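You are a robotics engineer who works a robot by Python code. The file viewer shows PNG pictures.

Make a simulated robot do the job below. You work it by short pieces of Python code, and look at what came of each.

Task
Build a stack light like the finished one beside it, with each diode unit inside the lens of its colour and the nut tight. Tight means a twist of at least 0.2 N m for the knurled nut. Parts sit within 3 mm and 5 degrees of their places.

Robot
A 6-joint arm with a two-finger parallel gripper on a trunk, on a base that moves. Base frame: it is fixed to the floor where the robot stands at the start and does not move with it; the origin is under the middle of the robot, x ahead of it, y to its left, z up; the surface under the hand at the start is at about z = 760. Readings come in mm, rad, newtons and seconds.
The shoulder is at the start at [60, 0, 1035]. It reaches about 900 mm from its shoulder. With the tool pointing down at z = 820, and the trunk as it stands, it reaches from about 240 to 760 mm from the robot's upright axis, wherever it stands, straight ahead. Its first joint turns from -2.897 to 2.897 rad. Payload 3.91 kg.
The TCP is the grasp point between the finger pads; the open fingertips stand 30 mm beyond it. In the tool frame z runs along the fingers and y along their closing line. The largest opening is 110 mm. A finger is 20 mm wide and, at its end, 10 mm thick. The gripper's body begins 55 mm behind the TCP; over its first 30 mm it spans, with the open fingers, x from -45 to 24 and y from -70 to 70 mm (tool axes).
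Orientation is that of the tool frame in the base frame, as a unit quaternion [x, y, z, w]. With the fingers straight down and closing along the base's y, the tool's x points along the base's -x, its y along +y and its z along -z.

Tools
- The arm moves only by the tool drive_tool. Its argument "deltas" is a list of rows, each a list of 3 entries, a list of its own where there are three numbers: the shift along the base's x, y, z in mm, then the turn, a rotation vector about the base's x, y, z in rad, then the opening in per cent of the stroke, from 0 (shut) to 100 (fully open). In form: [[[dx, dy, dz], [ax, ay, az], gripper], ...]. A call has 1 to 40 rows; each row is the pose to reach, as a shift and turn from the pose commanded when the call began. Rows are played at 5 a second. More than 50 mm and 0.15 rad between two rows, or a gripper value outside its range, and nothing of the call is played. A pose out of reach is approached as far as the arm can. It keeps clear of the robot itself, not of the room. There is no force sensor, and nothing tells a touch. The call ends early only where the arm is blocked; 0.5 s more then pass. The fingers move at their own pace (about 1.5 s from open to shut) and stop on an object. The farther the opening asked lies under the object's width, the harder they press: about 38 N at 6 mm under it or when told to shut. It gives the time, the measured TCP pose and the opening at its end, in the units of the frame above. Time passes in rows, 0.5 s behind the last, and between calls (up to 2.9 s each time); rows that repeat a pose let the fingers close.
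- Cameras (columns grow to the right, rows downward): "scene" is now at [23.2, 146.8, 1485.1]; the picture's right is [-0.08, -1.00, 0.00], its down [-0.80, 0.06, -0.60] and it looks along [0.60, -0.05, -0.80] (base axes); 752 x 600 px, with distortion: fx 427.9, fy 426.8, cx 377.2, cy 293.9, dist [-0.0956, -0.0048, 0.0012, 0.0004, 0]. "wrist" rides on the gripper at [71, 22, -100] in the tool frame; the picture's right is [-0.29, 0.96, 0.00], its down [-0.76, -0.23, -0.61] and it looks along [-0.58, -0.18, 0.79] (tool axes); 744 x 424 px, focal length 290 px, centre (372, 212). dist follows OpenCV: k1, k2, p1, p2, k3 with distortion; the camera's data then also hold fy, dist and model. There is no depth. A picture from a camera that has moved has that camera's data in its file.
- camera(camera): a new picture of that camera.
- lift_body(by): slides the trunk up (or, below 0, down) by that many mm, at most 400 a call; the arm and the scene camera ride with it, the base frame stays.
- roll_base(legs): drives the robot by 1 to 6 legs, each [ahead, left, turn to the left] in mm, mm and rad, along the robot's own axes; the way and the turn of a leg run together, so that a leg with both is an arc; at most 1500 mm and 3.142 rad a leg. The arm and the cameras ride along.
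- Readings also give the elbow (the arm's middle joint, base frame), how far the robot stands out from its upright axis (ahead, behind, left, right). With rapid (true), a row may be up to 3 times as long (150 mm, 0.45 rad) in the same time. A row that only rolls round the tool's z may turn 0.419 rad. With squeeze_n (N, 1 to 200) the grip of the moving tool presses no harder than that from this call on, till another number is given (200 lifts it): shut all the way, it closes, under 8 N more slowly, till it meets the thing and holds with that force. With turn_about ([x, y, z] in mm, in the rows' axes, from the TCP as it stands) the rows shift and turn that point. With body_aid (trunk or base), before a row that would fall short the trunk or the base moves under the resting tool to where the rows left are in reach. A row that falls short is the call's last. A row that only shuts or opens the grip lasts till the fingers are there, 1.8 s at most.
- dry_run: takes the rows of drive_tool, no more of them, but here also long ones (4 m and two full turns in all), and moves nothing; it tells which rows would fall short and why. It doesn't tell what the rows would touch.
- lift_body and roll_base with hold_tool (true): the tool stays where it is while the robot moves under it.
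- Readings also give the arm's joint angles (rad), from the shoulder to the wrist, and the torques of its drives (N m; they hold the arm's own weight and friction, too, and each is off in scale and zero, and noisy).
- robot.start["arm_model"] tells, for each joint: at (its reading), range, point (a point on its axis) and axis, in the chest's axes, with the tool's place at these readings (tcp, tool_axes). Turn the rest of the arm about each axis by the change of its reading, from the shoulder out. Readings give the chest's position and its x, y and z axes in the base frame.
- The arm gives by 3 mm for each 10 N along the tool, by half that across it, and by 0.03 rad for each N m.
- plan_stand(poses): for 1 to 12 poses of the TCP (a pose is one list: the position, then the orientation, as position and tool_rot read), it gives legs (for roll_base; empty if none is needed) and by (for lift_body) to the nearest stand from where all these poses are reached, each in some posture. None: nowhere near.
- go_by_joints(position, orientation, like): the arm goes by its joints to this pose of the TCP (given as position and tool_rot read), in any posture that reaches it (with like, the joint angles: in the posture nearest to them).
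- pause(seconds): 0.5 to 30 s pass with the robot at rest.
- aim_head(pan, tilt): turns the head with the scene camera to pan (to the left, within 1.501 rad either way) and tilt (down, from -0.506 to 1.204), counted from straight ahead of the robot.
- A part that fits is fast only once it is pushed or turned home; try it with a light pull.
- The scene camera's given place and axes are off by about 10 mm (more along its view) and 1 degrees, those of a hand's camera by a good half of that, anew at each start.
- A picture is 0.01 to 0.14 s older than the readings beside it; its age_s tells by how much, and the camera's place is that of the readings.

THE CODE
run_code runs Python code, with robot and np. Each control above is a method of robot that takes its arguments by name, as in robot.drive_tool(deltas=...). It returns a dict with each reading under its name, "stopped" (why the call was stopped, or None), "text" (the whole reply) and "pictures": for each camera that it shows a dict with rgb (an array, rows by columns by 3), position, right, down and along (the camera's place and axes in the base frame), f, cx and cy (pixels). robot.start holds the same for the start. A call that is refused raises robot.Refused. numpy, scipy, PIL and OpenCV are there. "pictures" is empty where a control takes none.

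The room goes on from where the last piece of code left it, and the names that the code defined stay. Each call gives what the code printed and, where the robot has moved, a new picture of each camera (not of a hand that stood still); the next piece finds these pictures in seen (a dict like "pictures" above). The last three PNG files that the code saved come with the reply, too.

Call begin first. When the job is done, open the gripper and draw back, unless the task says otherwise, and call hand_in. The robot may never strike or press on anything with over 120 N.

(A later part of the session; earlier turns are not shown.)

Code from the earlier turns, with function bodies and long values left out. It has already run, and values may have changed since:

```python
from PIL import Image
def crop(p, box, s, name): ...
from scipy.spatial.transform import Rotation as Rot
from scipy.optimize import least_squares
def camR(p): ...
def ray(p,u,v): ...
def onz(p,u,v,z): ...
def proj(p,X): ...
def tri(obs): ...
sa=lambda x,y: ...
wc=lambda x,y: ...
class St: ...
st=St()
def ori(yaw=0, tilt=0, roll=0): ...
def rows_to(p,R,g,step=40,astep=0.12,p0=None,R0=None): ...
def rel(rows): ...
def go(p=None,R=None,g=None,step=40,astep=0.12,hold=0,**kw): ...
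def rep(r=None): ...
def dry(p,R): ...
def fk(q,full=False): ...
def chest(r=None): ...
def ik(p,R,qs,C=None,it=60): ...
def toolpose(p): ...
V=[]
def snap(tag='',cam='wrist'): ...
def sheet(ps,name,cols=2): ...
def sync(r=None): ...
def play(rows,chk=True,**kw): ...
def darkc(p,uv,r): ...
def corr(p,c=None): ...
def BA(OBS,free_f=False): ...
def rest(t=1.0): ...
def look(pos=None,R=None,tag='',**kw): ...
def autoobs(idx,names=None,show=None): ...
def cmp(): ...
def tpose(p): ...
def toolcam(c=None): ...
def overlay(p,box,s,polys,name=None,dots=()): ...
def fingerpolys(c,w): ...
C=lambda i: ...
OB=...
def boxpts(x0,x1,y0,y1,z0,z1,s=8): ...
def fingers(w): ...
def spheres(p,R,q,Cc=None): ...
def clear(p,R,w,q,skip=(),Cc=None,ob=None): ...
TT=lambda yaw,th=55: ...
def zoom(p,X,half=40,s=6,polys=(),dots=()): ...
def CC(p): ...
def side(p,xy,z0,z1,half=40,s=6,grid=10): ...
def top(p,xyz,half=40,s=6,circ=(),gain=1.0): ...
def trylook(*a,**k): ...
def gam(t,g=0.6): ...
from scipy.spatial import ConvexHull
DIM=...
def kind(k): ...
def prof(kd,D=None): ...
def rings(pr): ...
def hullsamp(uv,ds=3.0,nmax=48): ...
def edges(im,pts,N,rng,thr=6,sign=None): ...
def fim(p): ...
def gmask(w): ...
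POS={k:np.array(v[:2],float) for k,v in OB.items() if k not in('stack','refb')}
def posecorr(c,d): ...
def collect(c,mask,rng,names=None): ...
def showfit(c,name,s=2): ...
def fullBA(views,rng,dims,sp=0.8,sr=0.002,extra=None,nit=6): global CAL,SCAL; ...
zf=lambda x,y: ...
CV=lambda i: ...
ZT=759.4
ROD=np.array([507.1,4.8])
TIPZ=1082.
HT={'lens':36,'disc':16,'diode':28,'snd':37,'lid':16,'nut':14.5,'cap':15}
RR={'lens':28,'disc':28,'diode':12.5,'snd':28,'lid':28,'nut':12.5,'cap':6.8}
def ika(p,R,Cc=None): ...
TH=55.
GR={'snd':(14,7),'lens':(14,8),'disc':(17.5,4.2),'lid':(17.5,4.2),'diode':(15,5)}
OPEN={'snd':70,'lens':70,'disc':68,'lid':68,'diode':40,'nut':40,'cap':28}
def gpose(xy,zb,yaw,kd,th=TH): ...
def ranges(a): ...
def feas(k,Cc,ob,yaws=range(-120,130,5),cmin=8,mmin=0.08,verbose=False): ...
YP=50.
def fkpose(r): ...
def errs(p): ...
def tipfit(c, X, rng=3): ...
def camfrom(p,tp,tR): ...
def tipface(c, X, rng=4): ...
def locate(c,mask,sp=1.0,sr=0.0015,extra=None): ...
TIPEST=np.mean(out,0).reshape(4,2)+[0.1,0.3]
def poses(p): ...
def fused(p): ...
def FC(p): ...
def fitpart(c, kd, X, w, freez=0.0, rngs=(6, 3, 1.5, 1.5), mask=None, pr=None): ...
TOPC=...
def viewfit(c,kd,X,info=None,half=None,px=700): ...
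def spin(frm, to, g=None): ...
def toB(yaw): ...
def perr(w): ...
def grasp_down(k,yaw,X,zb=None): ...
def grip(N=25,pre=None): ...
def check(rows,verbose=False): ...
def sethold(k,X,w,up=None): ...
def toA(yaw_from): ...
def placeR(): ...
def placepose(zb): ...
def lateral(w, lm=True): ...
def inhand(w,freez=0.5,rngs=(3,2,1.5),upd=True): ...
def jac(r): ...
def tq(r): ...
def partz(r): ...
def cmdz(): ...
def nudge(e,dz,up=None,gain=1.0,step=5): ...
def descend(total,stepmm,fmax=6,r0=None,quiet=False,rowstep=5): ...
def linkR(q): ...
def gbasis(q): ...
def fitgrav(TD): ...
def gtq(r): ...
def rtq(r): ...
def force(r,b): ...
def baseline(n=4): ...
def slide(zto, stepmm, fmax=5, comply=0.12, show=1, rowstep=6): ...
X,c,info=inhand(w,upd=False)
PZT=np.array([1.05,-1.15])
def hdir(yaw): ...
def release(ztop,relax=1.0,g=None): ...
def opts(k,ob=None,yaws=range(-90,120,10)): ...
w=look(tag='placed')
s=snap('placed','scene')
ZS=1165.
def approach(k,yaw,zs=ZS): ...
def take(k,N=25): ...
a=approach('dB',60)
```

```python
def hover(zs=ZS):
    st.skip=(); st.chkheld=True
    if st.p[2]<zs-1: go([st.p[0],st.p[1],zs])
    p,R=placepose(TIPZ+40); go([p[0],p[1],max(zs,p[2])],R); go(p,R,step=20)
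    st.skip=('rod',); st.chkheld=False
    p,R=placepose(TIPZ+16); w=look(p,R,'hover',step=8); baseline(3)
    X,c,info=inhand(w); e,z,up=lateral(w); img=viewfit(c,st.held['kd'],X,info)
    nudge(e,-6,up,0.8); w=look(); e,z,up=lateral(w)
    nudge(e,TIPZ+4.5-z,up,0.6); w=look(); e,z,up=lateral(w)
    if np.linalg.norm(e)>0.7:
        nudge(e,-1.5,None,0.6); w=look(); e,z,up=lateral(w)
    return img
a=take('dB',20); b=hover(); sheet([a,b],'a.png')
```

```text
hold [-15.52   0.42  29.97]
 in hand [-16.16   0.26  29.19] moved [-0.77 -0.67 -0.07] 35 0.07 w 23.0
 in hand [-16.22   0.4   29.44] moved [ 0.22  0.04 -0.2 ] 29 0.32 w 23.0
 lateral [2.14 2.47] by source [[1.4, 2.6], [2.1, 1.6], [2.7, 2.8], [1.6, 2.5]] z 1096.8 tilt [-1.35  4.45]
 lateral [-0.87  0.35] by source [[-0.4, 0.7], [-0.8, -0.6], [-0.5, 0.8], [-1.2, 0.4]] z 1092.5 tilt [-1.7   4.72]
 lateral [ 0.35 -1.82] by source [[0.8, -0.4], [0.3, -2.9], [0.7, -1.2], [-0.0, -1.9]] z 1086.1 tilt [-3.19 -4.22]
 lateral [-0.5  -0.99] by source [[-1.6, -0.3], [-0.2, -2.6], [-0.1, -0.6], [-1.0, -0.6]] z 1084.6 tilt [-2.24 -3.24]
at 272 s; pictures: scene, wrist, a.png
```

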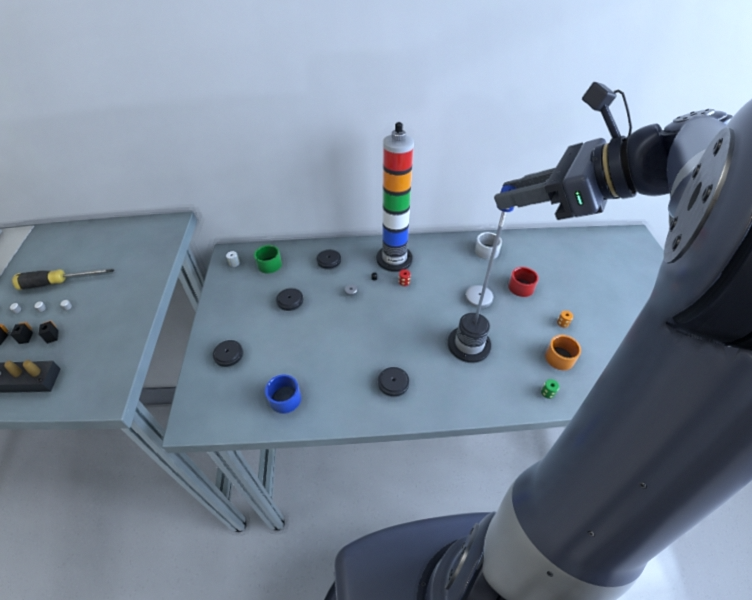

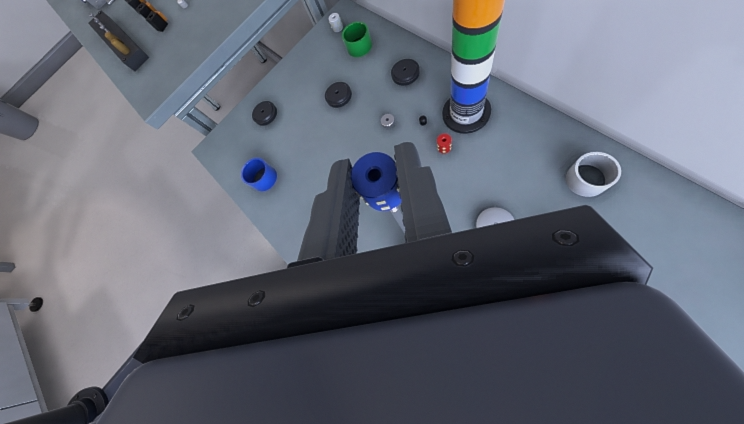

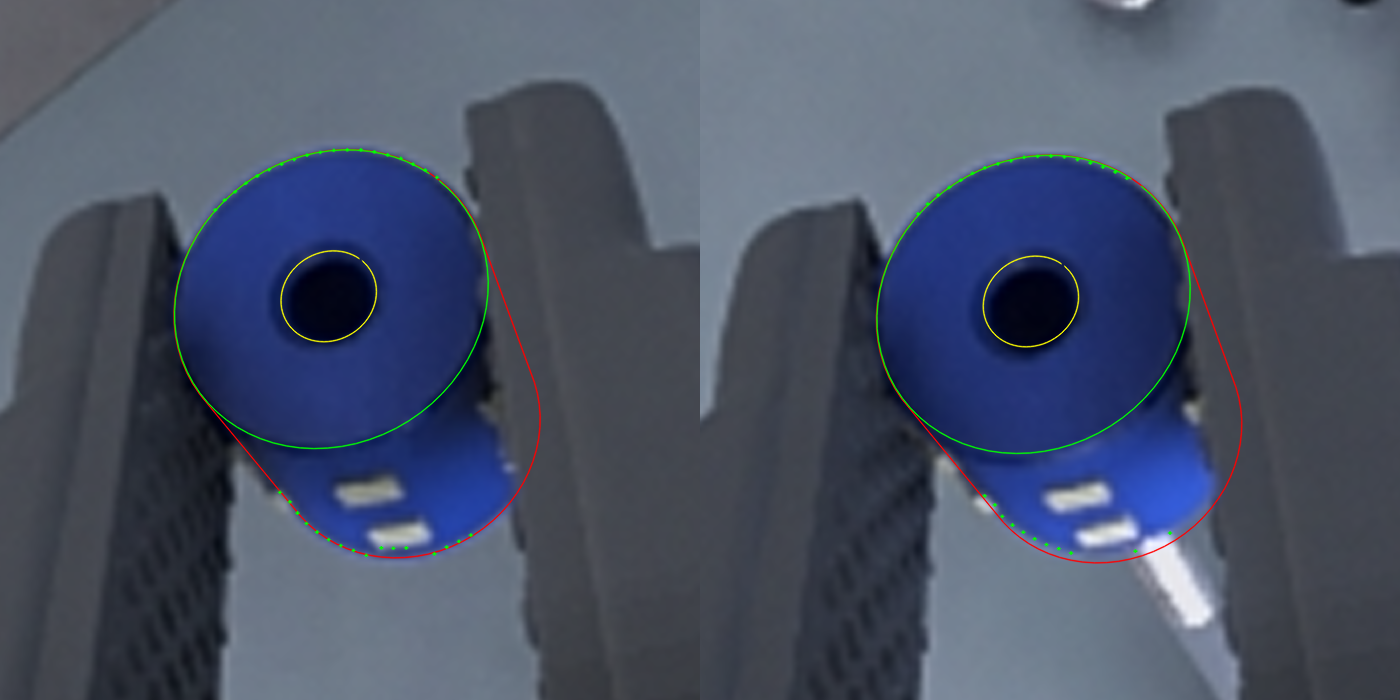

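```python
def fit5(w,rngs=(3,2,1.5,1.5),zs=0.5,ts=0.05):
    H=st.held; kd=H['kd']; c=toolcam(); c['rgb']=w['rgb']; im=fim(c); mk=gmask(w['rd']['gripper_width']); RG=rings(prof(kd))
    U0=Rot.align_vectors([H['up']],[[0,0,1]])[0]; piv=np.array([0,0,HT[kd]/2])
    def tf(x,Q): return (Rot.from_rotvec([0,x[3],0])*U0).apply(Q-piv)+U0.apply(piv)+H['X']+x[:3]
    x=np.zeros(4)
    for rng in rngs:
        a,b,t,pts,N,P=hullsamp(proj(c,tf(x,RG)),1.2,200); Q=RG[a]*(1-t[:,None])+RG[b]*t[:,None]
        m=mk[pts[:,1].round().astype(int),pts[:,0].round().astype(int)]==0
        if kd=='diode':   # blue/green/red chroma is not needed: skip the straight flanks with their diodes
            m&=(Q[:,2]<0.3)|(Q[:,2]>DIM['Hd']-0.3)
        e,ok,G=edges(im,pts[m],N[m],rng,thr=5); Q=Q[m][ok]; N=N[m][ok]; e=e[ok]; fs=max(0.3,rng/4)
        def f(x):
            r=((proj(c,tf(x,Q))-e)*N).sum(1); return np.r_[np.sign(r)*fs*np.sqrt(np.log1p((r/fs)**2))/0.8,(x[:3]@H['up'])/zs,x[3]/ts,(H['X'][1]+x[1]-0.15)/0.4]
        x=least_squares(f,x,x_scale=[1,1,1,.03]).x
    r=((proj(c,tf(x,Q))-e)*N).sum(1); Xn=tf(x,np.zeros((1,3)))[0]; upn=Rot.from_rotvec([0,x[3],0]).apply(H['up'])
    uv=proj(c,tf(x,RG)); h=ConvexHull(uv).vertices; m=(uv.min(0)+uv.max(0))/2; half=int(np.ptp(uv,axis=0).max()/2+20)
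    img=overlay(c,(int(m[0]-half),int(m[1]-half),int(m[0]-half)+2*half,int(m[1]-half)+2*half),350/half,[uv[np.r_[h,h[0]]]]+[proj(c,tf(x,rings([y]))) for y in TOPC[kd]()],dots=[np.zeros((0,2)),e])
    print(' fit5 X',Xn,'lean %.1f deg'%np.degrees(x[3]),'shift',x[:3],'n',len(r),'mad %.2f'%np.median(np.abs(r)))
    return Xn,upn,img
ids=[p['i'] for p in V[-8:] if p['cam']=='wrist']; print([(i,V[i]['tag']) for i in ids])
T=[fit5(V[i])[2] for i in ids[-5:]]
box=(345,140,410,225)
sheet([overlay(V[i],box,5.5,[]) for i in ids[-6:]],'b.png',3)
sheet([T[0],T[1],T[-1]],'a.png',2)
```

```text
[(69, 'pick'), (70, 'pick'), (71, 'pick'), (72, 'held'), (73, 'hover'), (74, ''), (75, ''), (76, '')]
 fit5 X [-16.25   0.2   29.45] lean 0.1 deg shift [-0.05 -0.2  -0.01] n 51 mad 0.08
 fit5 X [-15.63   0.2   30.43] lean 2.9 deg shift [ 0.17 -0.2   0.41] n 55 mad 0.09
 fit5 X [-15.62   0.2   30.45] lean 3.0 deg shift [ 0.17 -0.21  0.42] n 56 mad 0.11
 fit5 X [-15.59   0.19  30.49] lean 3.1 deg shift [ 0.18 -0.21  0.45] n 56 mad 0.14
 fit5 X [-15.64   0.22  30.41] lean 2.9 deg shift [ 0.16 -0.19  0.41] n 55 mad 0.10
at 272 s; pictures: b.png, a.png
```

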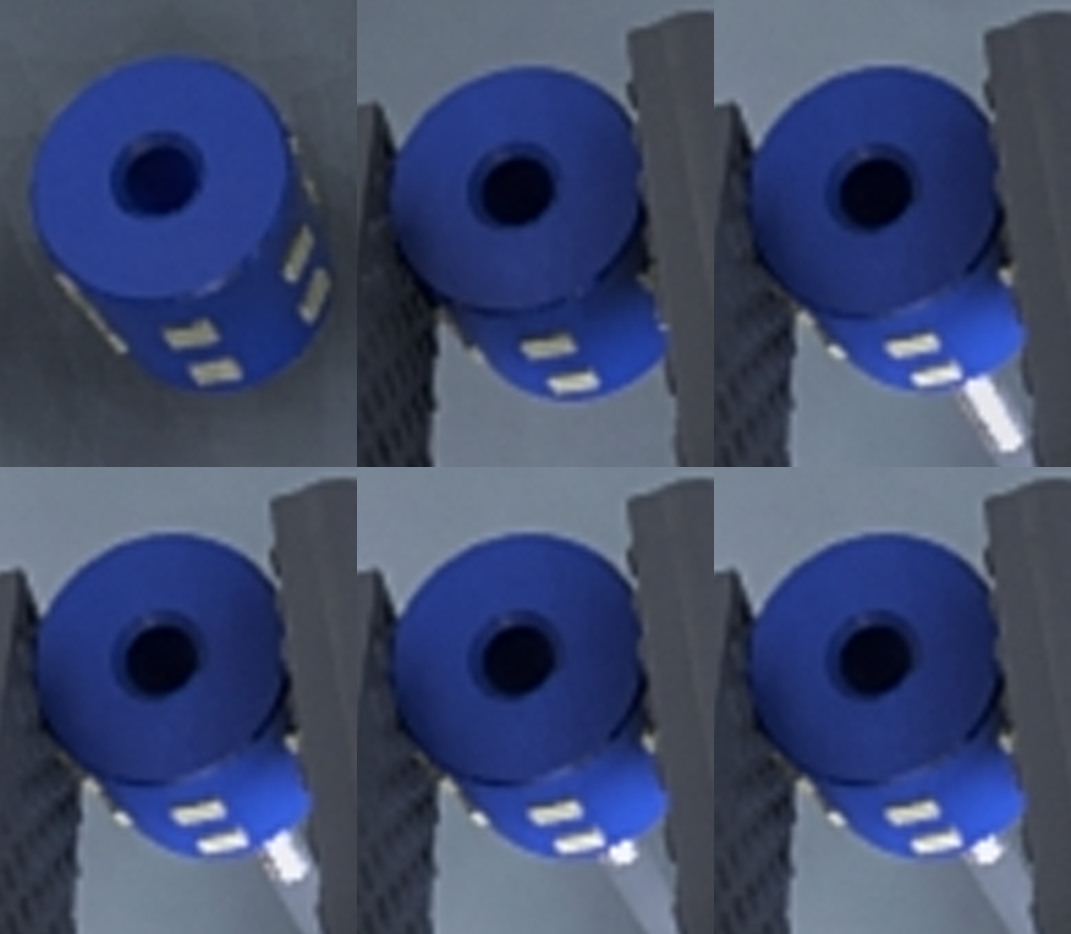

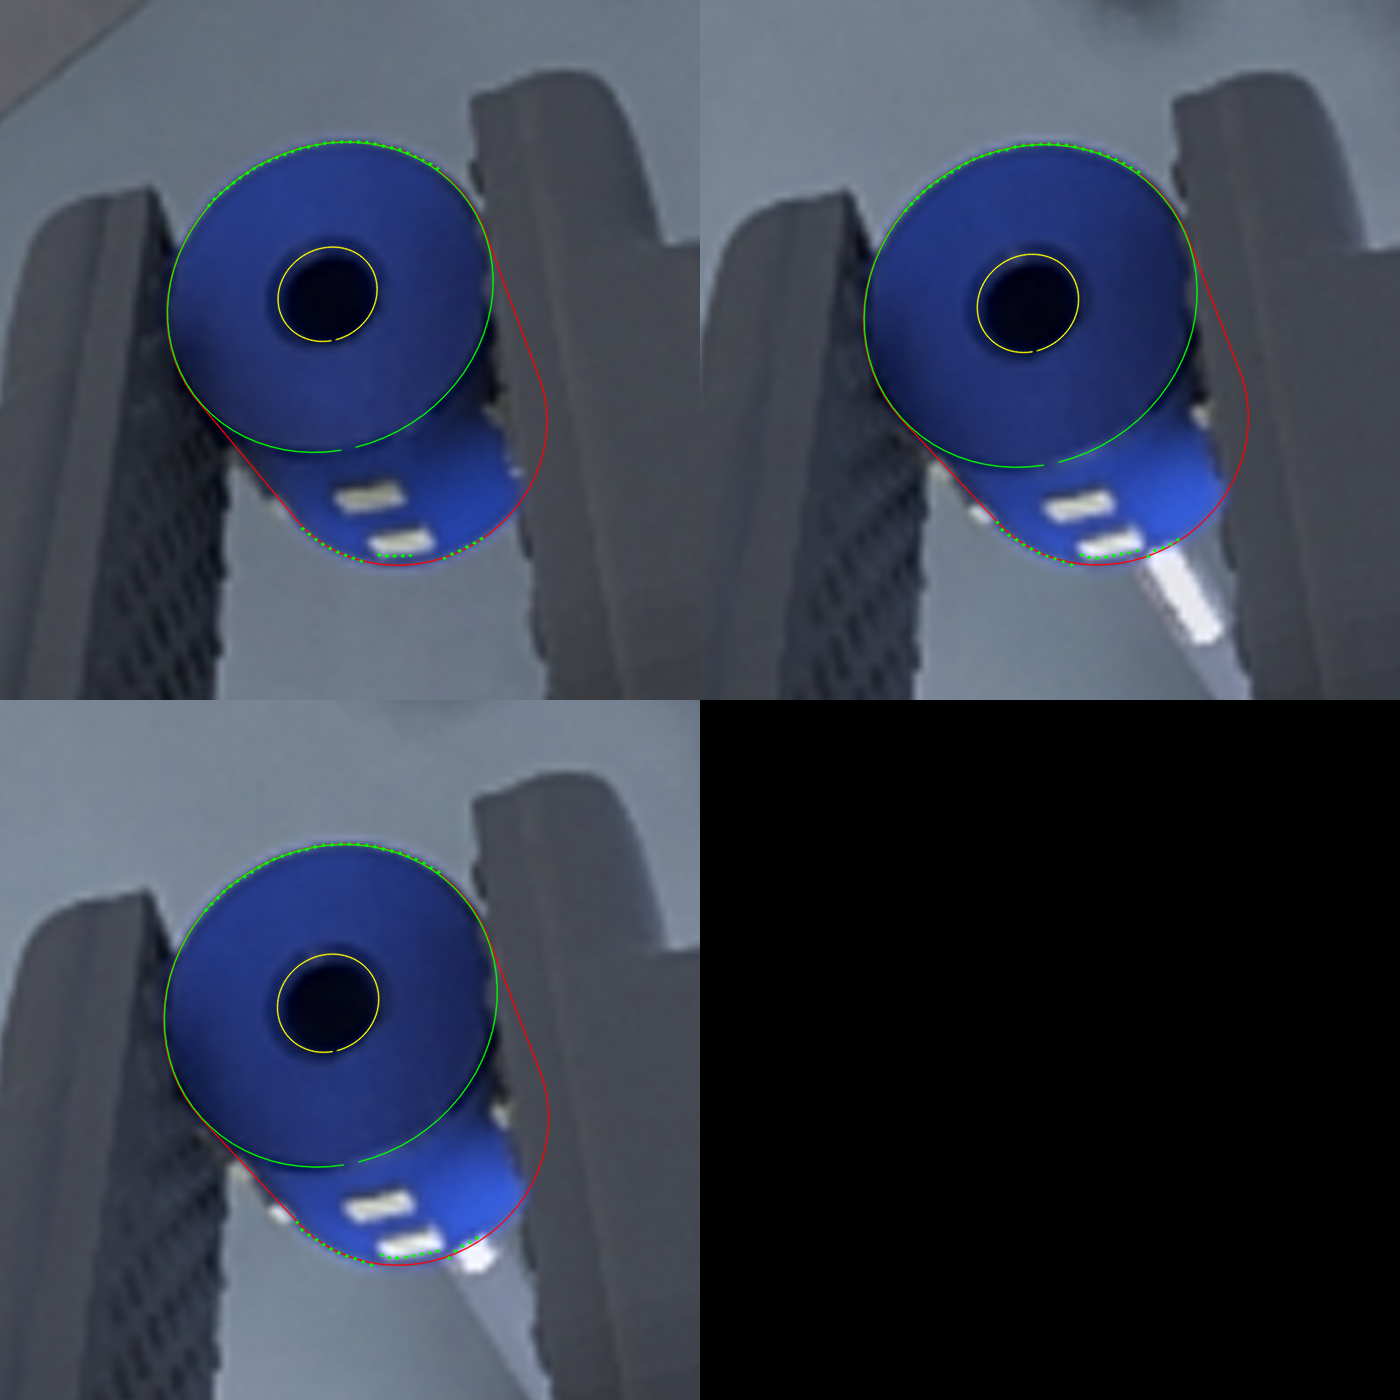

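```python
def inhand(w,upd=True,**k):
    Xn,upn,img=fit5(w,**k)
    if upd:
        H=st.held; U=Rot.align_vectors([upn],[H['up']])[0]; H['pts']=U.apply(H['pts']-H['X'])+Xn; H['X']=Xn; H['up']=upn
    return img
def align():
    w=look(); inhand(w,ts=0.02); e,z,up=lateral(w)
    nudge(e,(TIPZ+5-z)/2,up,0.8); w=look(); e,z,up=lateral(w)
    nudge(e,TIPZ+5-z,up,0.5); w=look(); e,z,up=lateral(w)
    for i in range(2):
        if np.linalg.norm(e)<0.65: break
        nudge(e,-1.0,None,0.5); w=look(); e,z,up=lateral(w)
    return e
def hover(zs=ZS):
    st.skip=(); st.chkheld=True
    if st.p[2]<zs-1: go([st.p[0],st.p[1],zs],step=30)
    p,R=placepose(TIPZ+45); go([p[0],p[1],max(zs,p[2])],R,step=30); w=look(p,R,step=20); img=inhand(w)
    st.skip=('rod',); st.chkheld=False
    p,R=placepose(TIPZ+16); go(p,R,step=8); baseline(3); align()
    return img
def take(k,N=25):
    kd=kind(k); sethold(k,st.X,V[st.lw]); print(' hold',st.held['X'])
    wd=grip(N,2*RR[kd]+4); OB.pop(k); POS.pop(k); st.chkheld=False; print(' width',wd)
    if abs(wd-2*RR[kd])>4: raise RuntimeError('odd width')
    w=look(st.p+[0,0,45],step=10,tag='held'); img=inhand(w); st.skip=(); st.chkheld=True
    return img
go(st.p+[0,0,20],step=8); inhand(V[76]); p,R=placepose(TIPZ+25); go(p,R,step=5,astep=0.03); p,R=placepose(TIPZ+16); go(p,R,step=5); align()
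hit=slide(TIPZ-10,2,fmax=5); print(hit)
w=look(); Image.fromarray(inhand(w,upd=False)).save('a.png')
```

```text
fit5 X [-15.64   0.22  30.41] lean 2.9 deg shift [ 0.16 -0.19  0.41] n 55 mad 0.10
 fit5 X [-15.62   0.18  30.56] lean 0.2 deg shift [-0.01 -0.03  0.1 ] n 56 mad 0.16
 lateral [0.57 1.14] by source [[0.4, 2.1], [0.5, 1.3], [0.8, 1.1], [0.4, 1.1]] z 1098.0 tilt [-4.27  0.78]
 lateral [-0.16  0.77] by source [[-0.4, 0.2], [0.8, 0.8], [-0.2, 1.1], [-0.6, 0.4]] z 1093.5 tilt [-5.06  1.02]
 lateral [ 0.09 -0.51] by source [[-0.7, 0.0], [0.0, -1.0], [0.4, -0.4], [-0.2, -0.4]] z 1086.5 tilt [ 4.34 -0.19]
  cmd 1083.9 z 1084.2 xy [ 1.72 -2.9 ] F [ 0.15  0.59 -0.38]
  cmd 1081.9 z 1082.8 xy [ 1.32 -0.7 ] F [-1.01 -0.35  0.33]
  cmd 1079.9 z 1079.8 xy [ 1.51 -0.72] F [-0.88 -0.25  0.27]
  cmd 1077.9 z 1079.2 xy [ 1.2 -0.6] F [-0.81 -0.43  0.35]
  cmd 1075.9 z 1076.9 xy [ 1.44 -0.41] F [-1.47 -0.23  0.4 ]
  cmd 1073.9 z 1074.6 xy [ 1.6  -1.35] F [-1.44 -0.17  0.56]
  cmd 1072.0 z 1071.7 xy [ 1.88 -0.81] F [-1.6  -0.23  0.62]
False
 fit5 X [-15.71   0.21  30.47] lean -0.3 deg shift [-0.05  0.02 -0.03] n 55 mad 0.06
at 284 s; pictures: scene, wrist, a.png
```

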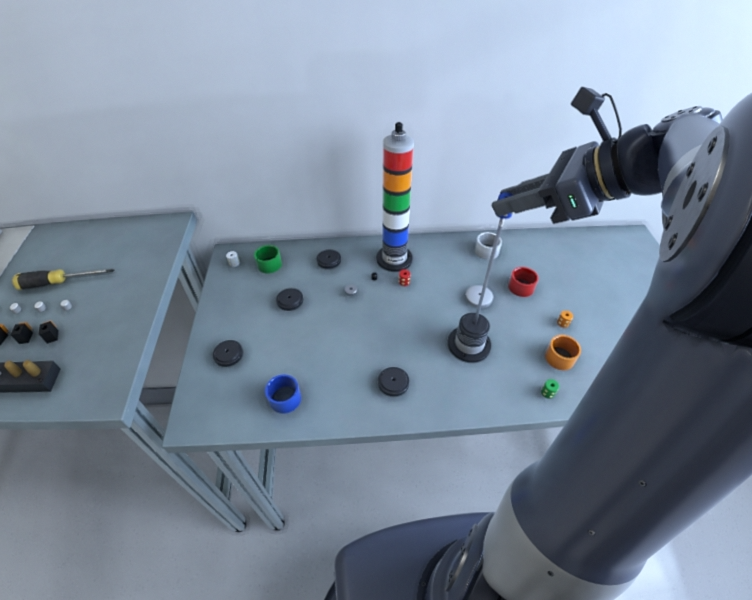

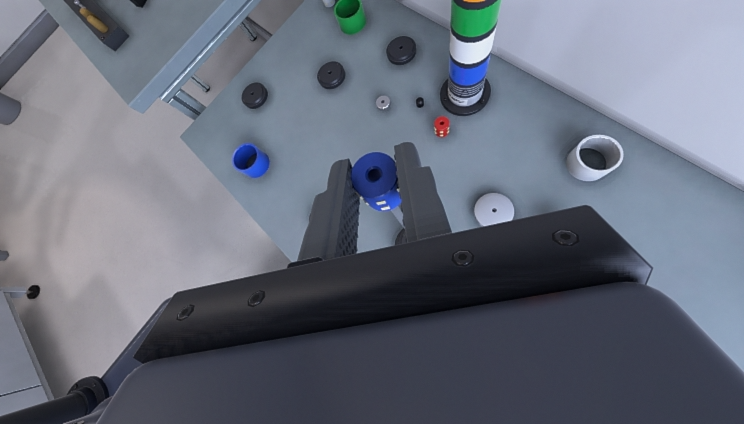

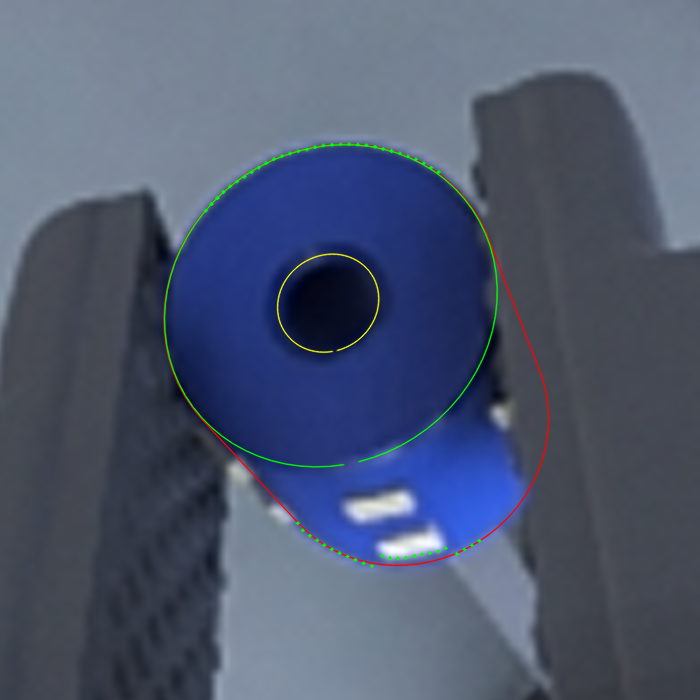

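```python
def lower(zseat,fmax=3):
    kd=st.held['kd']; st.skip=('rod','stack')
    if slide(max(TIPZ-HT[kd]-6,zseat+8),5,show=3): raise RuntimeError('caught at top')
    if slide(zseat+8,12,fmax=6,show=5): raise RuntimeError('caught on the way')
    hit=slide(zseat-5,1.0,fmax=fmax,show=3); z=np.mean([partz(st.last)[2],(lambda w:(fused(w)[0]+fused(w)[1].apply(st.held['X']))[2])(look())])
    print(' contact',hit,'z %.1f expected %.1f'%(z,zseat)); return hit,z
hit,z=lower(827); a=inhand(V[-1],upd=False)
assert hit and abs(z-827)<2
release(856); w=look(tag='placed')
sheet([a,zoom(w,np.r_[ROD,835],70,5)],'a.png'); opts('LB')
```

```text
cmd 1057.0 z 1056.9 xy [ 1.85 -1.9 ] F [-0.23  0.33  0.16]
  cmd 988.0 z 988.9 xy [ 0.54 -1.02] F [-1.4  -0.64  1.21]
  cmd 928.0 z 927.5 xy [ 0.38 -1.13] F [ 2.07 -0.53  0.44]
  cmd 868.0 z 867.5 xy [ 1.75 -0.95] F [-1.03  0.17  0.3 ]
  cmd 832.0 z 831.6 xy [ 1.44 -0.85] F [-0.41 -0.34  0.15]
  cmd 829.0 z 828.9 xy [ 1.15 -0.18] F [ 1.29 -2.29  0.59]
  cmd 827.0 z 826.9 xy [ 0.7  -0.69] F [ 1.41 -0.5   3.47]
 contact True z 826.8 expected 827.0
 fit5 X [-15.78   0.18  30.3 ] lean -1.8 deg shift [ 0.11 -0.01  0.08] n 42 mad 0.31
-50 (35.1, 'table', 'body') margin 0.17 q5..7 [-0.97  1.24 -0.6 ] [-0.94  1.84 -1.39]
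-40 (35.1, 'table', 'body') margin 0.31 q5..7 [-1.11  1.13 -0.58] [-0.95  1.7  -1.46]
-30 (35.1, 'table', 'body') margin 0.46 q5..7 [-1.28  1.03 -0.53] [-0.96  1.55 -1.55]
-20 (35.1, 'table', 'body') margin 0.61 q5..7 [-1.48  0.94 -0.46] [-0.96  1.4  -1.64]
-10 (35.1, 'table', 'body') margin 0.65 q5..7 [-1.73  0.88 -0.37] [-0.94  1.23 -1.76]
0 (35.1, 'table', 'body') margin 0.56 q5..7 [-2.02  0.84 -0.25] [-0.88  1.06 -1.92]
10 (35.1, 'table', 'body') margin 0.49 q5..7 [-2.34  0.84 -0.15] [-0.77  0.88 -2.13]
20 (35.1, 'table', 'body') margin 0.20 q5..7 [-2.66  0.85 -0.07] [-0.56  0.72 -2.44]
50 (35.1, 'table', 'body') margin 0.21 q5..7 [2.65 0.85 0.07] [0.57 0.73 2.43]
60 (35.1, 'table', 'body') margin 0.49 q5..7 [2.32 0.84 0.15] [0.77 0.89 2.12]
70 (35.1, 'table', 'body') margin 0.57 q5..7 [2.01 0.84 0.26] [0.88 1.07 1.91]
80 (35.1, 'table', 'body') margin 0.66 q5..7 [1.72 0.88 0.37] [0.94 1.24 1.76]
90 (35.1, 'table', 'body') margin 0.60 q5..7 [1.47 0.94 0.47] [0.96 1.4  1.64]
100 (35.1, 'table', 'body') margin 0.45 q5..7 [1.27 1.03 0.54] [0.96 1.56 1.54]
110 (35.1, 'table', 'body') margin 0.30 q5..7 [1.1  1.13 0.58] [0.95 1.7  1.46]
at 312 s; pictures: scene, wrist, a.png
```

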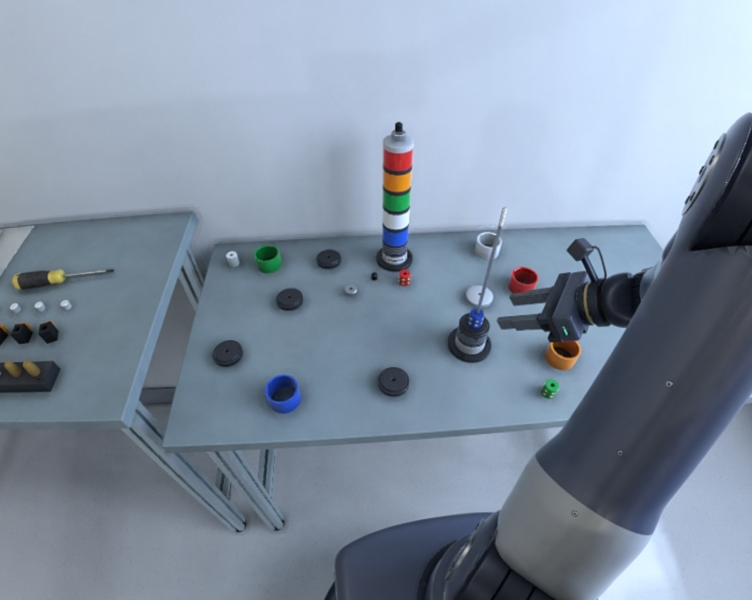

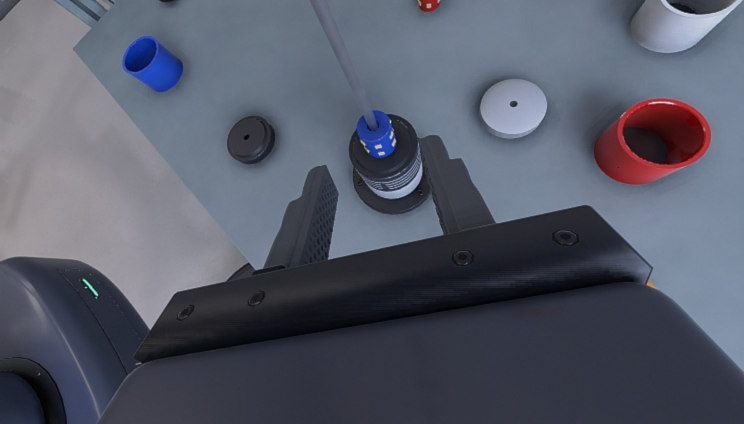

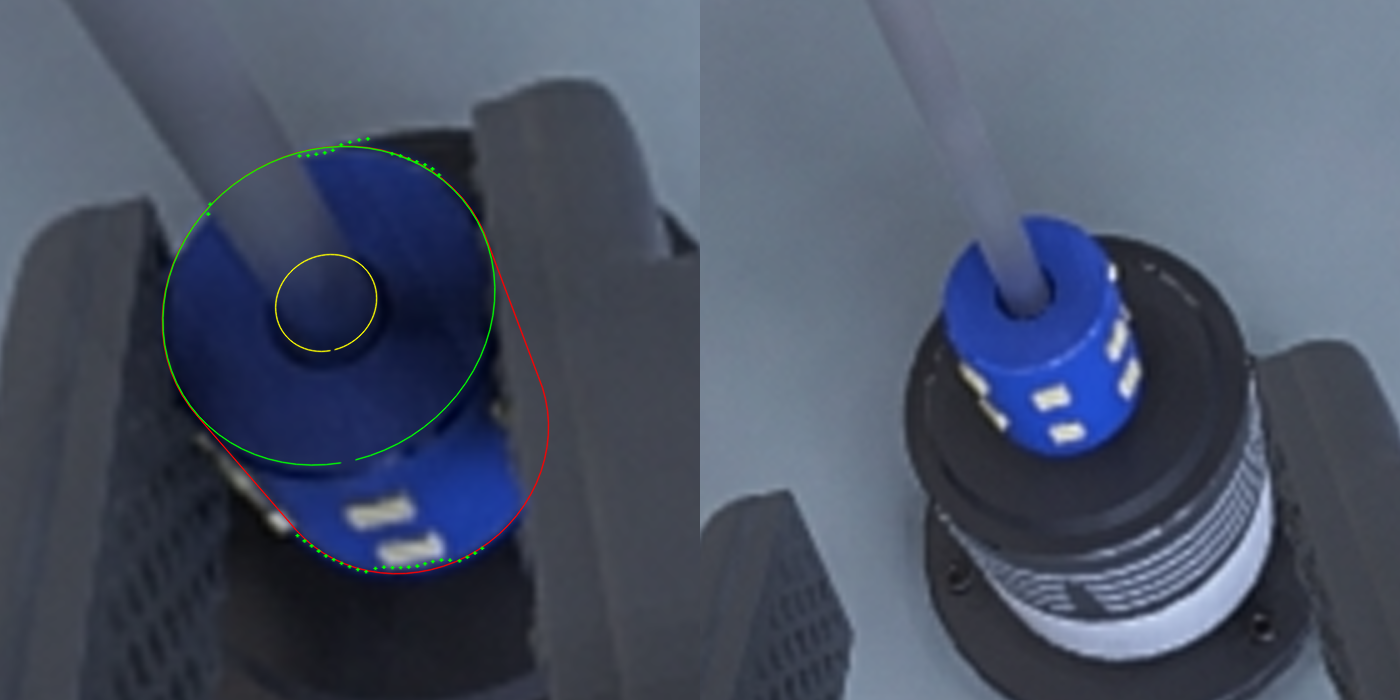

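```python
GR['lens']=(14,8)
a=approach('LB',80); b=take('LB',20); c_=hover(); sheet([a,b,c_],'a.png')
```

```text
seen [440.26 353.24 759.4 ] map [439.19 355.49] 61 0.54
 dz 18 part [438.89 354.85 757.57] 81 0.56 tcp-target [ 0.93  1.01 17.58] rot [ 1.08 -8.72  4.2 ]
 dz 0 part [439.3  354.99 761.37] 105 0.14 tcp-target [-1.39 -0.43 -0.94] rot [ 0.06  1.29 -5.32]
 hold [-16.55   1.26  29.51]
 width 55.2
 fit5 X [-16.73   0.37  29.  ] lean -0.3 deg shift [-0.12 -0.89 -0.42] n 112 mad 0.11
 fit5 X [-16.54   0.42  29.07] lean 0.6 deg shift [ 0.08  0.06 -0.08] n 113 mad 0.11
 fit5 X [-16.5    0.42  29.06] lean 0.2 deg shift [ 0.   -0.   -0.06] n 112 mad 0.08
 lateral [0.05 0.88] by source [[-0.1, 2.1], [-0.6, -0.2], [0.0, 0.6], [0.4, 1.7]] z 1099.0 tilt [-8.68 -0.63]
 lateral [-0.39 -0.12] by source [[-0.8, 1.1], [-0.9, -1.2], [-0.6, -0.5], [0.1, 0.8]] z 1093.4 tilt [ 0.61 -1.46]
 lateral [0.03 0.22] by source [[-0.6, 0.4], [0.8, 0.2], [-0.1, -0.2], [-0.2, 0.6]] z 1086.7 tilt [-0.54 -1.63]
at 345 s; pictures: scene, wrist, a.png
```

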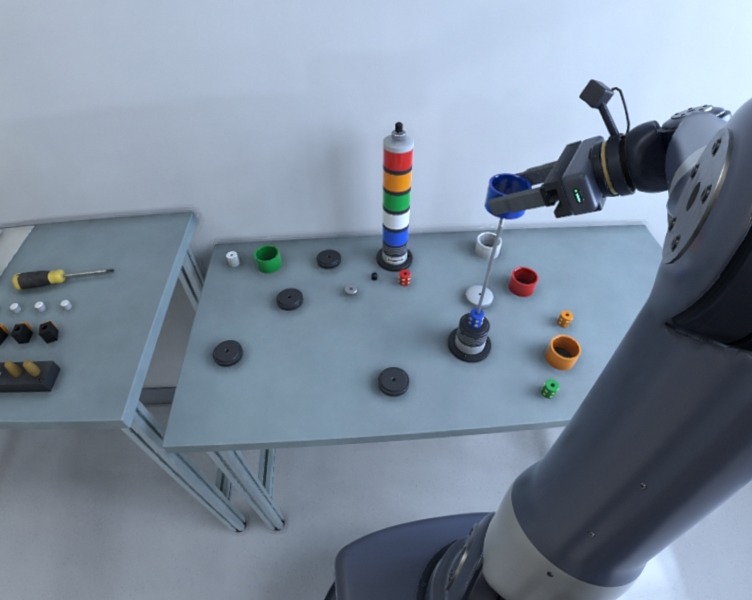

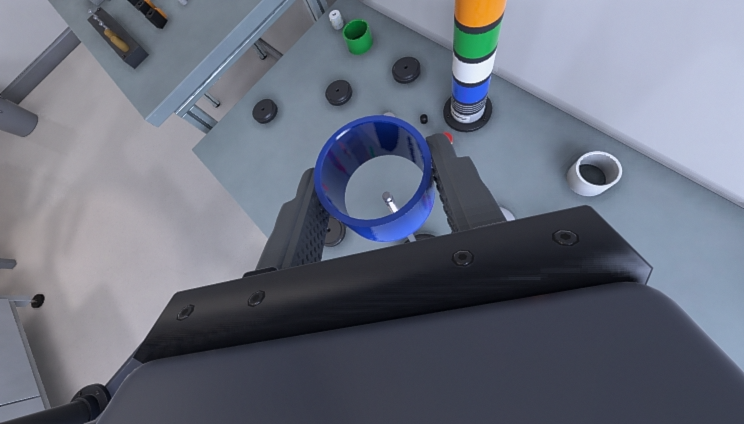

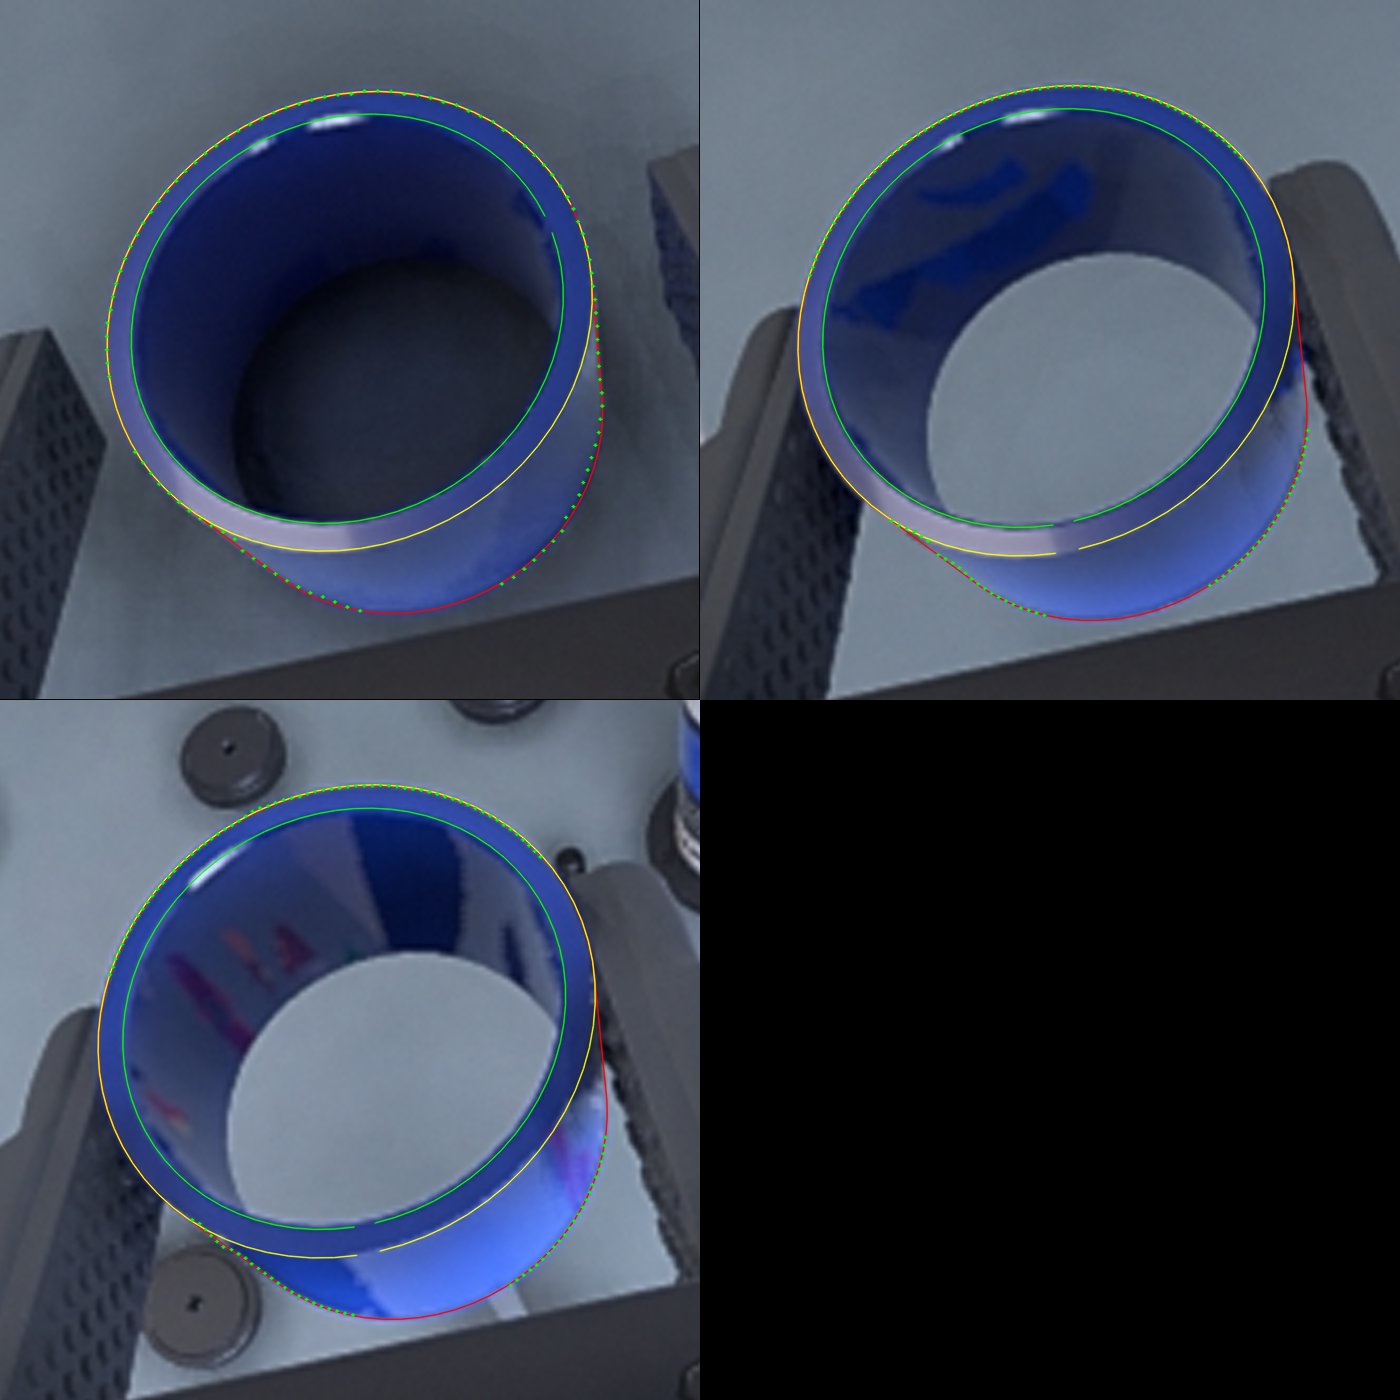

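```python
def lowerlens(zseat):
    st.skip=('rod','stack')
    if slide(zseat+45,40,fmax=6,show=10,rowstep=15): raise RuntimeError('caught')
    for zt in(zseat+20,zseat+9):
        w=look(); e=partz(st.last)[:2]-ROD-PZT; up=fused(w)[1].apply(st.held['up']); print('  off',e,up[:2]*1000)
        nudge(e,zt-cmdz()[2],up,0.6)
    hit=slide(zseat-5,1.0,fmax=5,show=2); w=look(); tp,tR=fused(w); z=np.mean([partz(st.last)[2],(tp+tR.apply(st.held['X']))[2]])
    print(' contact',hit,'z %.1f expected %.1f'%(z,zseat)); return hit,z
hit,z=lowerlens(824); a=inhand(V[-1],upd=False); s=snap('down','scene')
sheet([a,zoom(s,np.r_[ROD,825],44,8)],'a.png')
```

```text
off [0.9  0.94] [1.33 4.84]
  off [-1.44  0.07] [0.88 4.18]
  cmd 831.0 z 831.9 xy [ 1.37 -1.87] F [-0.32 -0.19 -0.49]
  cmd 829.0 z 831.0 xy [ 0.9  -1.33] F [0.21 0.31 0.3 ]
  cmd 827.0 z 827.6 xy [ 1.75 -1.75] F [-1.3  -0.72  0.77]
  cmd 825.0 z 826.1 xy [ 1.71 -1.97] F [0.17 0.51 1.11]
  cmd 824.0 z 825.9 xy [ 1.5  -2.16] F [1.01 0.57 4.54]
  cmd 823.0 z 826.0 xy [ 1.38 -2.18] F [0.65 0.81 7.62]
 contact True z 825.7 expected 824.0
 fit5 X [-16.62   0.28  29.31] lean -0.4 deg shift [-0.05 -0.14  0.33] n 101 mad 0.09
at 361 s; pictures: scene, wrist, a.png
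```

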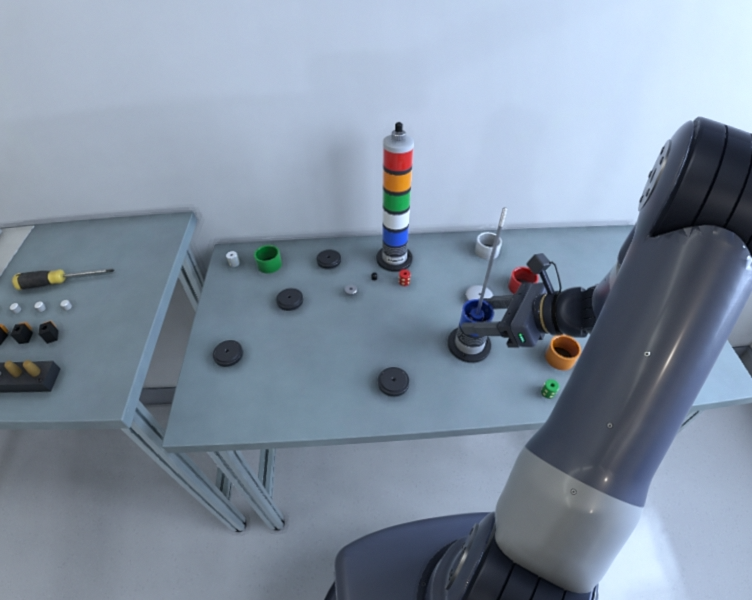

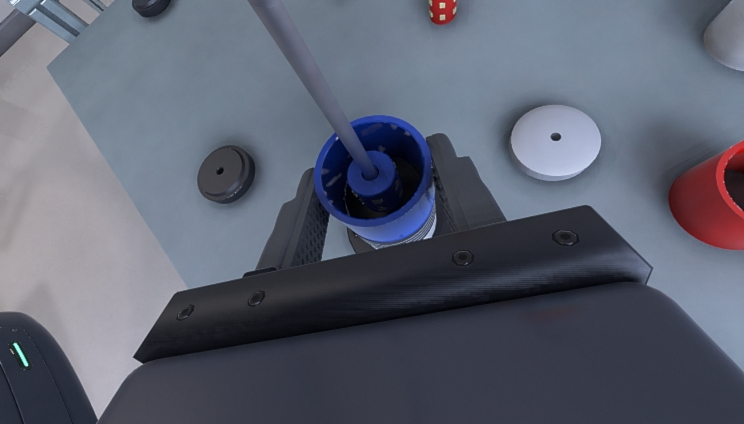

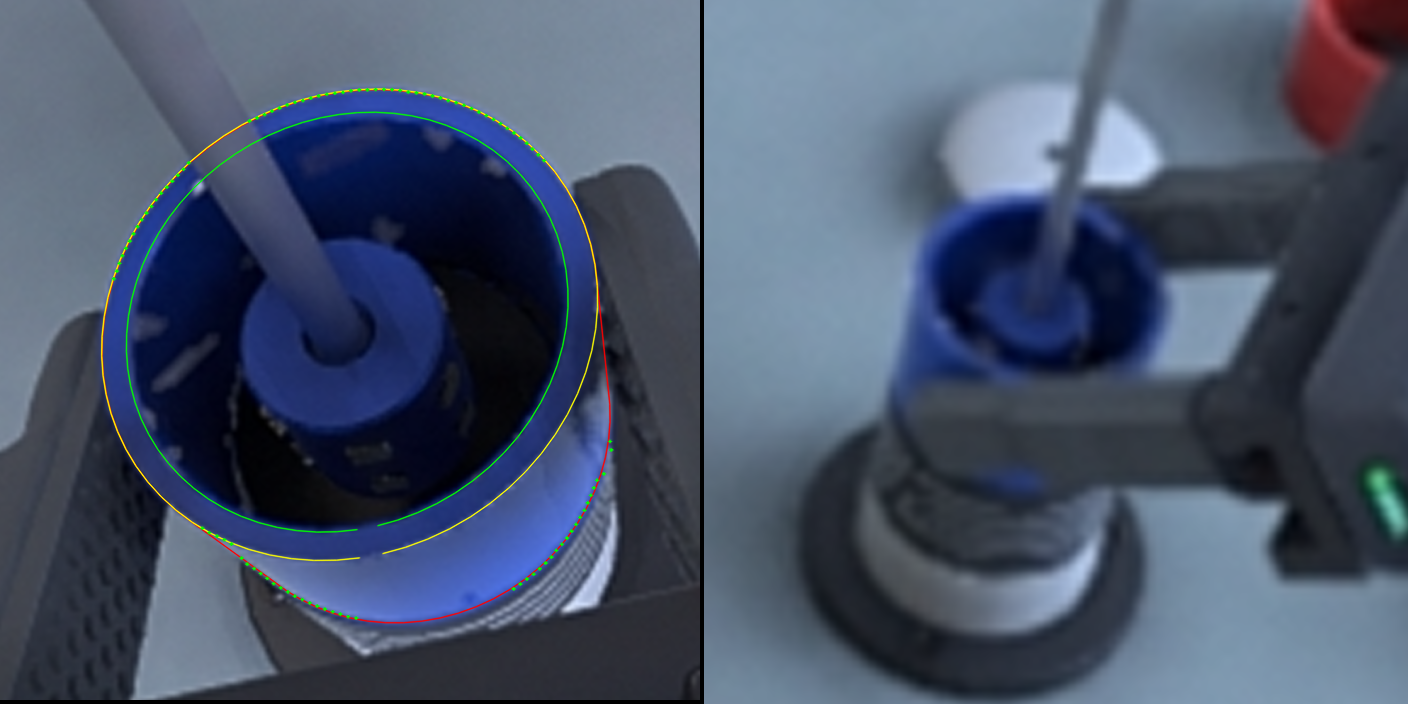

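```python
def sideview(z,yaw=YP,th=90,dist=70):
    R=TT(yaw,th); p=np.r_[ROD,z-25]-hdir(yaw)*dist
    return look(p,R,'side',step=25)
release(861,relax=1.5); w=look(tag='placed')
X,info=fitpart(FC(w),'lens',np.r_[ROD,824],st.last['gripper_width'],2.0,rngs=(3,2,1.5)); print(X,info['mad']); a=viewfit(FC(w),'lens',X,info)
go(st.p+[0,0,30]); w2=sideview(880,th=85,dist=75)
sheet([a,side(w2,ROD,770,875,45,6.6)],'a.png')
```

```text
[507.85   3.   825.6 ] 0.11
at 370 s; pictures: scene, wrist, a.png
```

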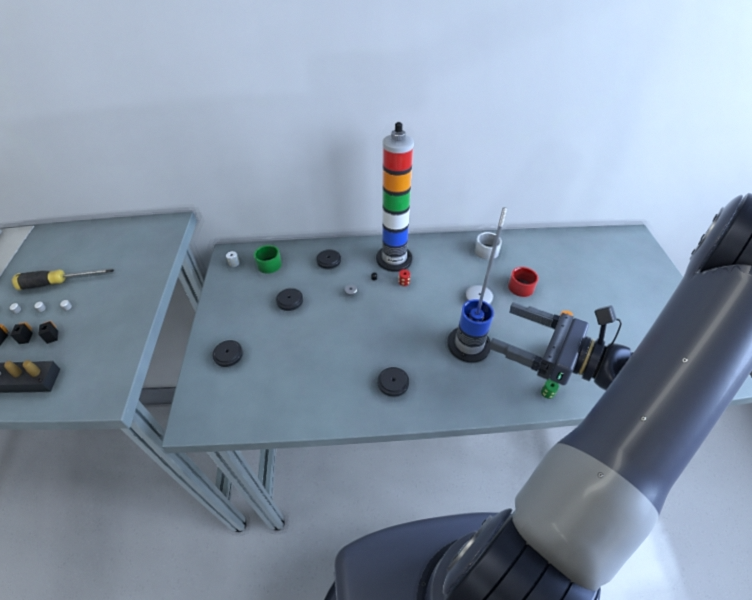

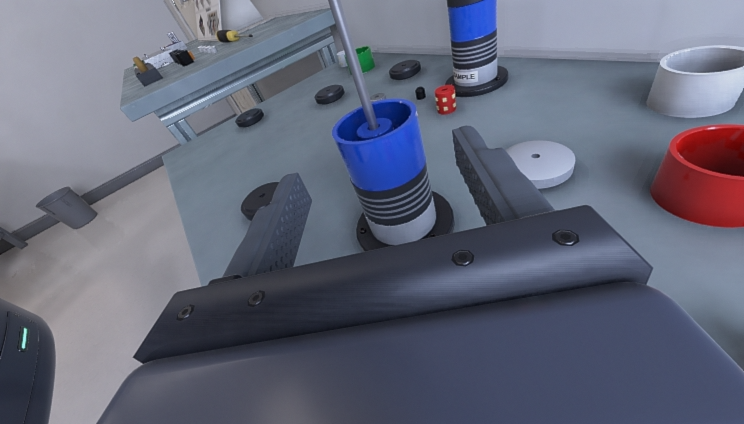

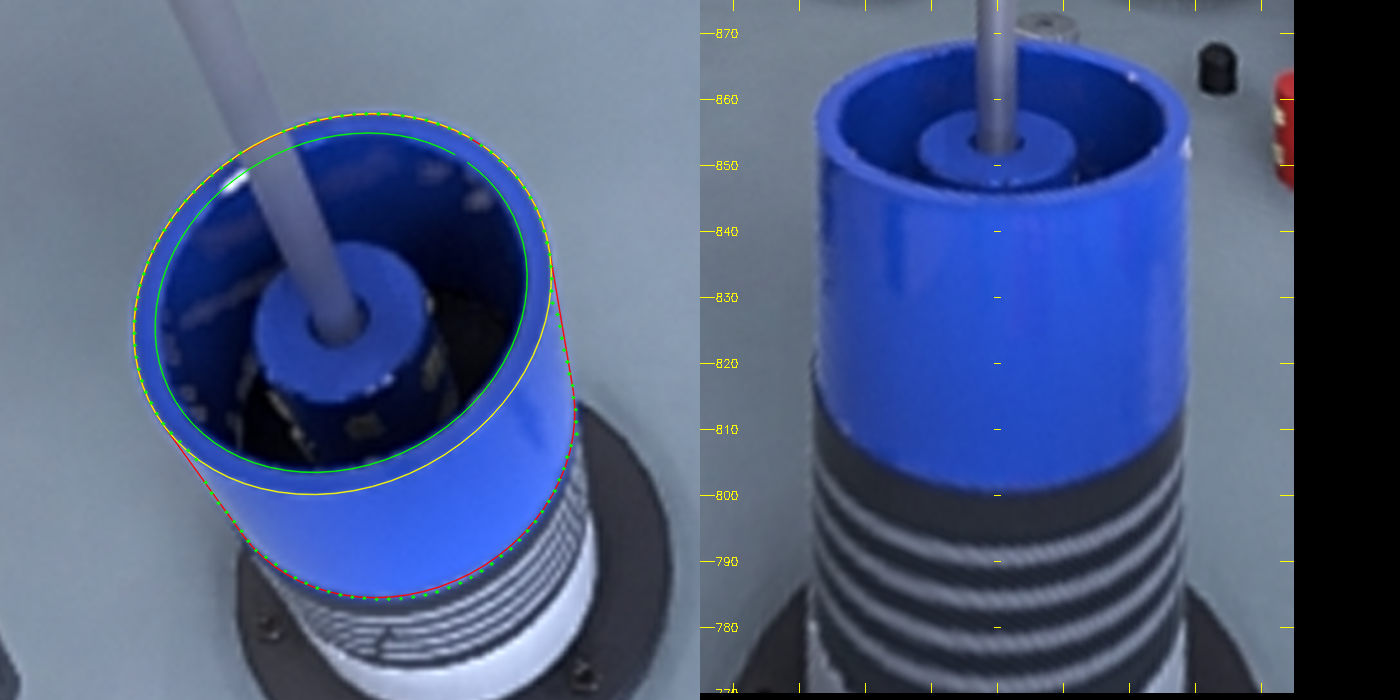

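```python
go(st.p+[0,0,80],TT(YP,TH)); opts('disc1',yaws=range(20,100,10))
a=approach('disc1',50); Image.fromarray(a).save('a.png'); print(force(st.last,np.zeros(6)))
```

```text
20 (24.3, 'table', 'body') margin 0.09 q5..7 [ 2.78  1.12 -0.08] [0.5  0.74 2.52]
30 (24.3, 'table', 'body') margin 0.26 q5..7 [ 2.47  1.04 -0.08] [0.76 0.91 2.15]
40 (24.3, 'table', 'body') margin 0.33 q5..7 [ 2.16  0.97 -0.02] [0.89 1.09 1.9 ]
50 (24.3, 'table', 'body') margin 0.42 q5..7 [1.86 0.94 0.08] [0.94 1.26 1.73]
60 (24.3, 'table', 'body') margin 0.52 q5..7 [1.6  0.95 0.2 ] [0.96 1.42 1.59]
70 (18.5, 'stack', 'body') margin 0.45 q5..7 [1.36 0.99 0.3 ] [0.96 1.56 1.48]
 seen [443.48 162.21 760.26] map [443.1  163.16] 76 0.19
 dz 18 part [443.3  161.9  760.21] 120 0.13 tcp-target [ 0.83 -2.88 14.8 ] rot [ 3.07 -2.57  4.04]
 dz 0 part [443.22 161.3  760.25] 118 0.19 tcp-target [-0.2   0.29 -0.67] rot [ 2.87  5.38 -5.65]
[ 0.27  0.18 -0.16]
at 382 s; pictures: scene, wrist, a.png
```

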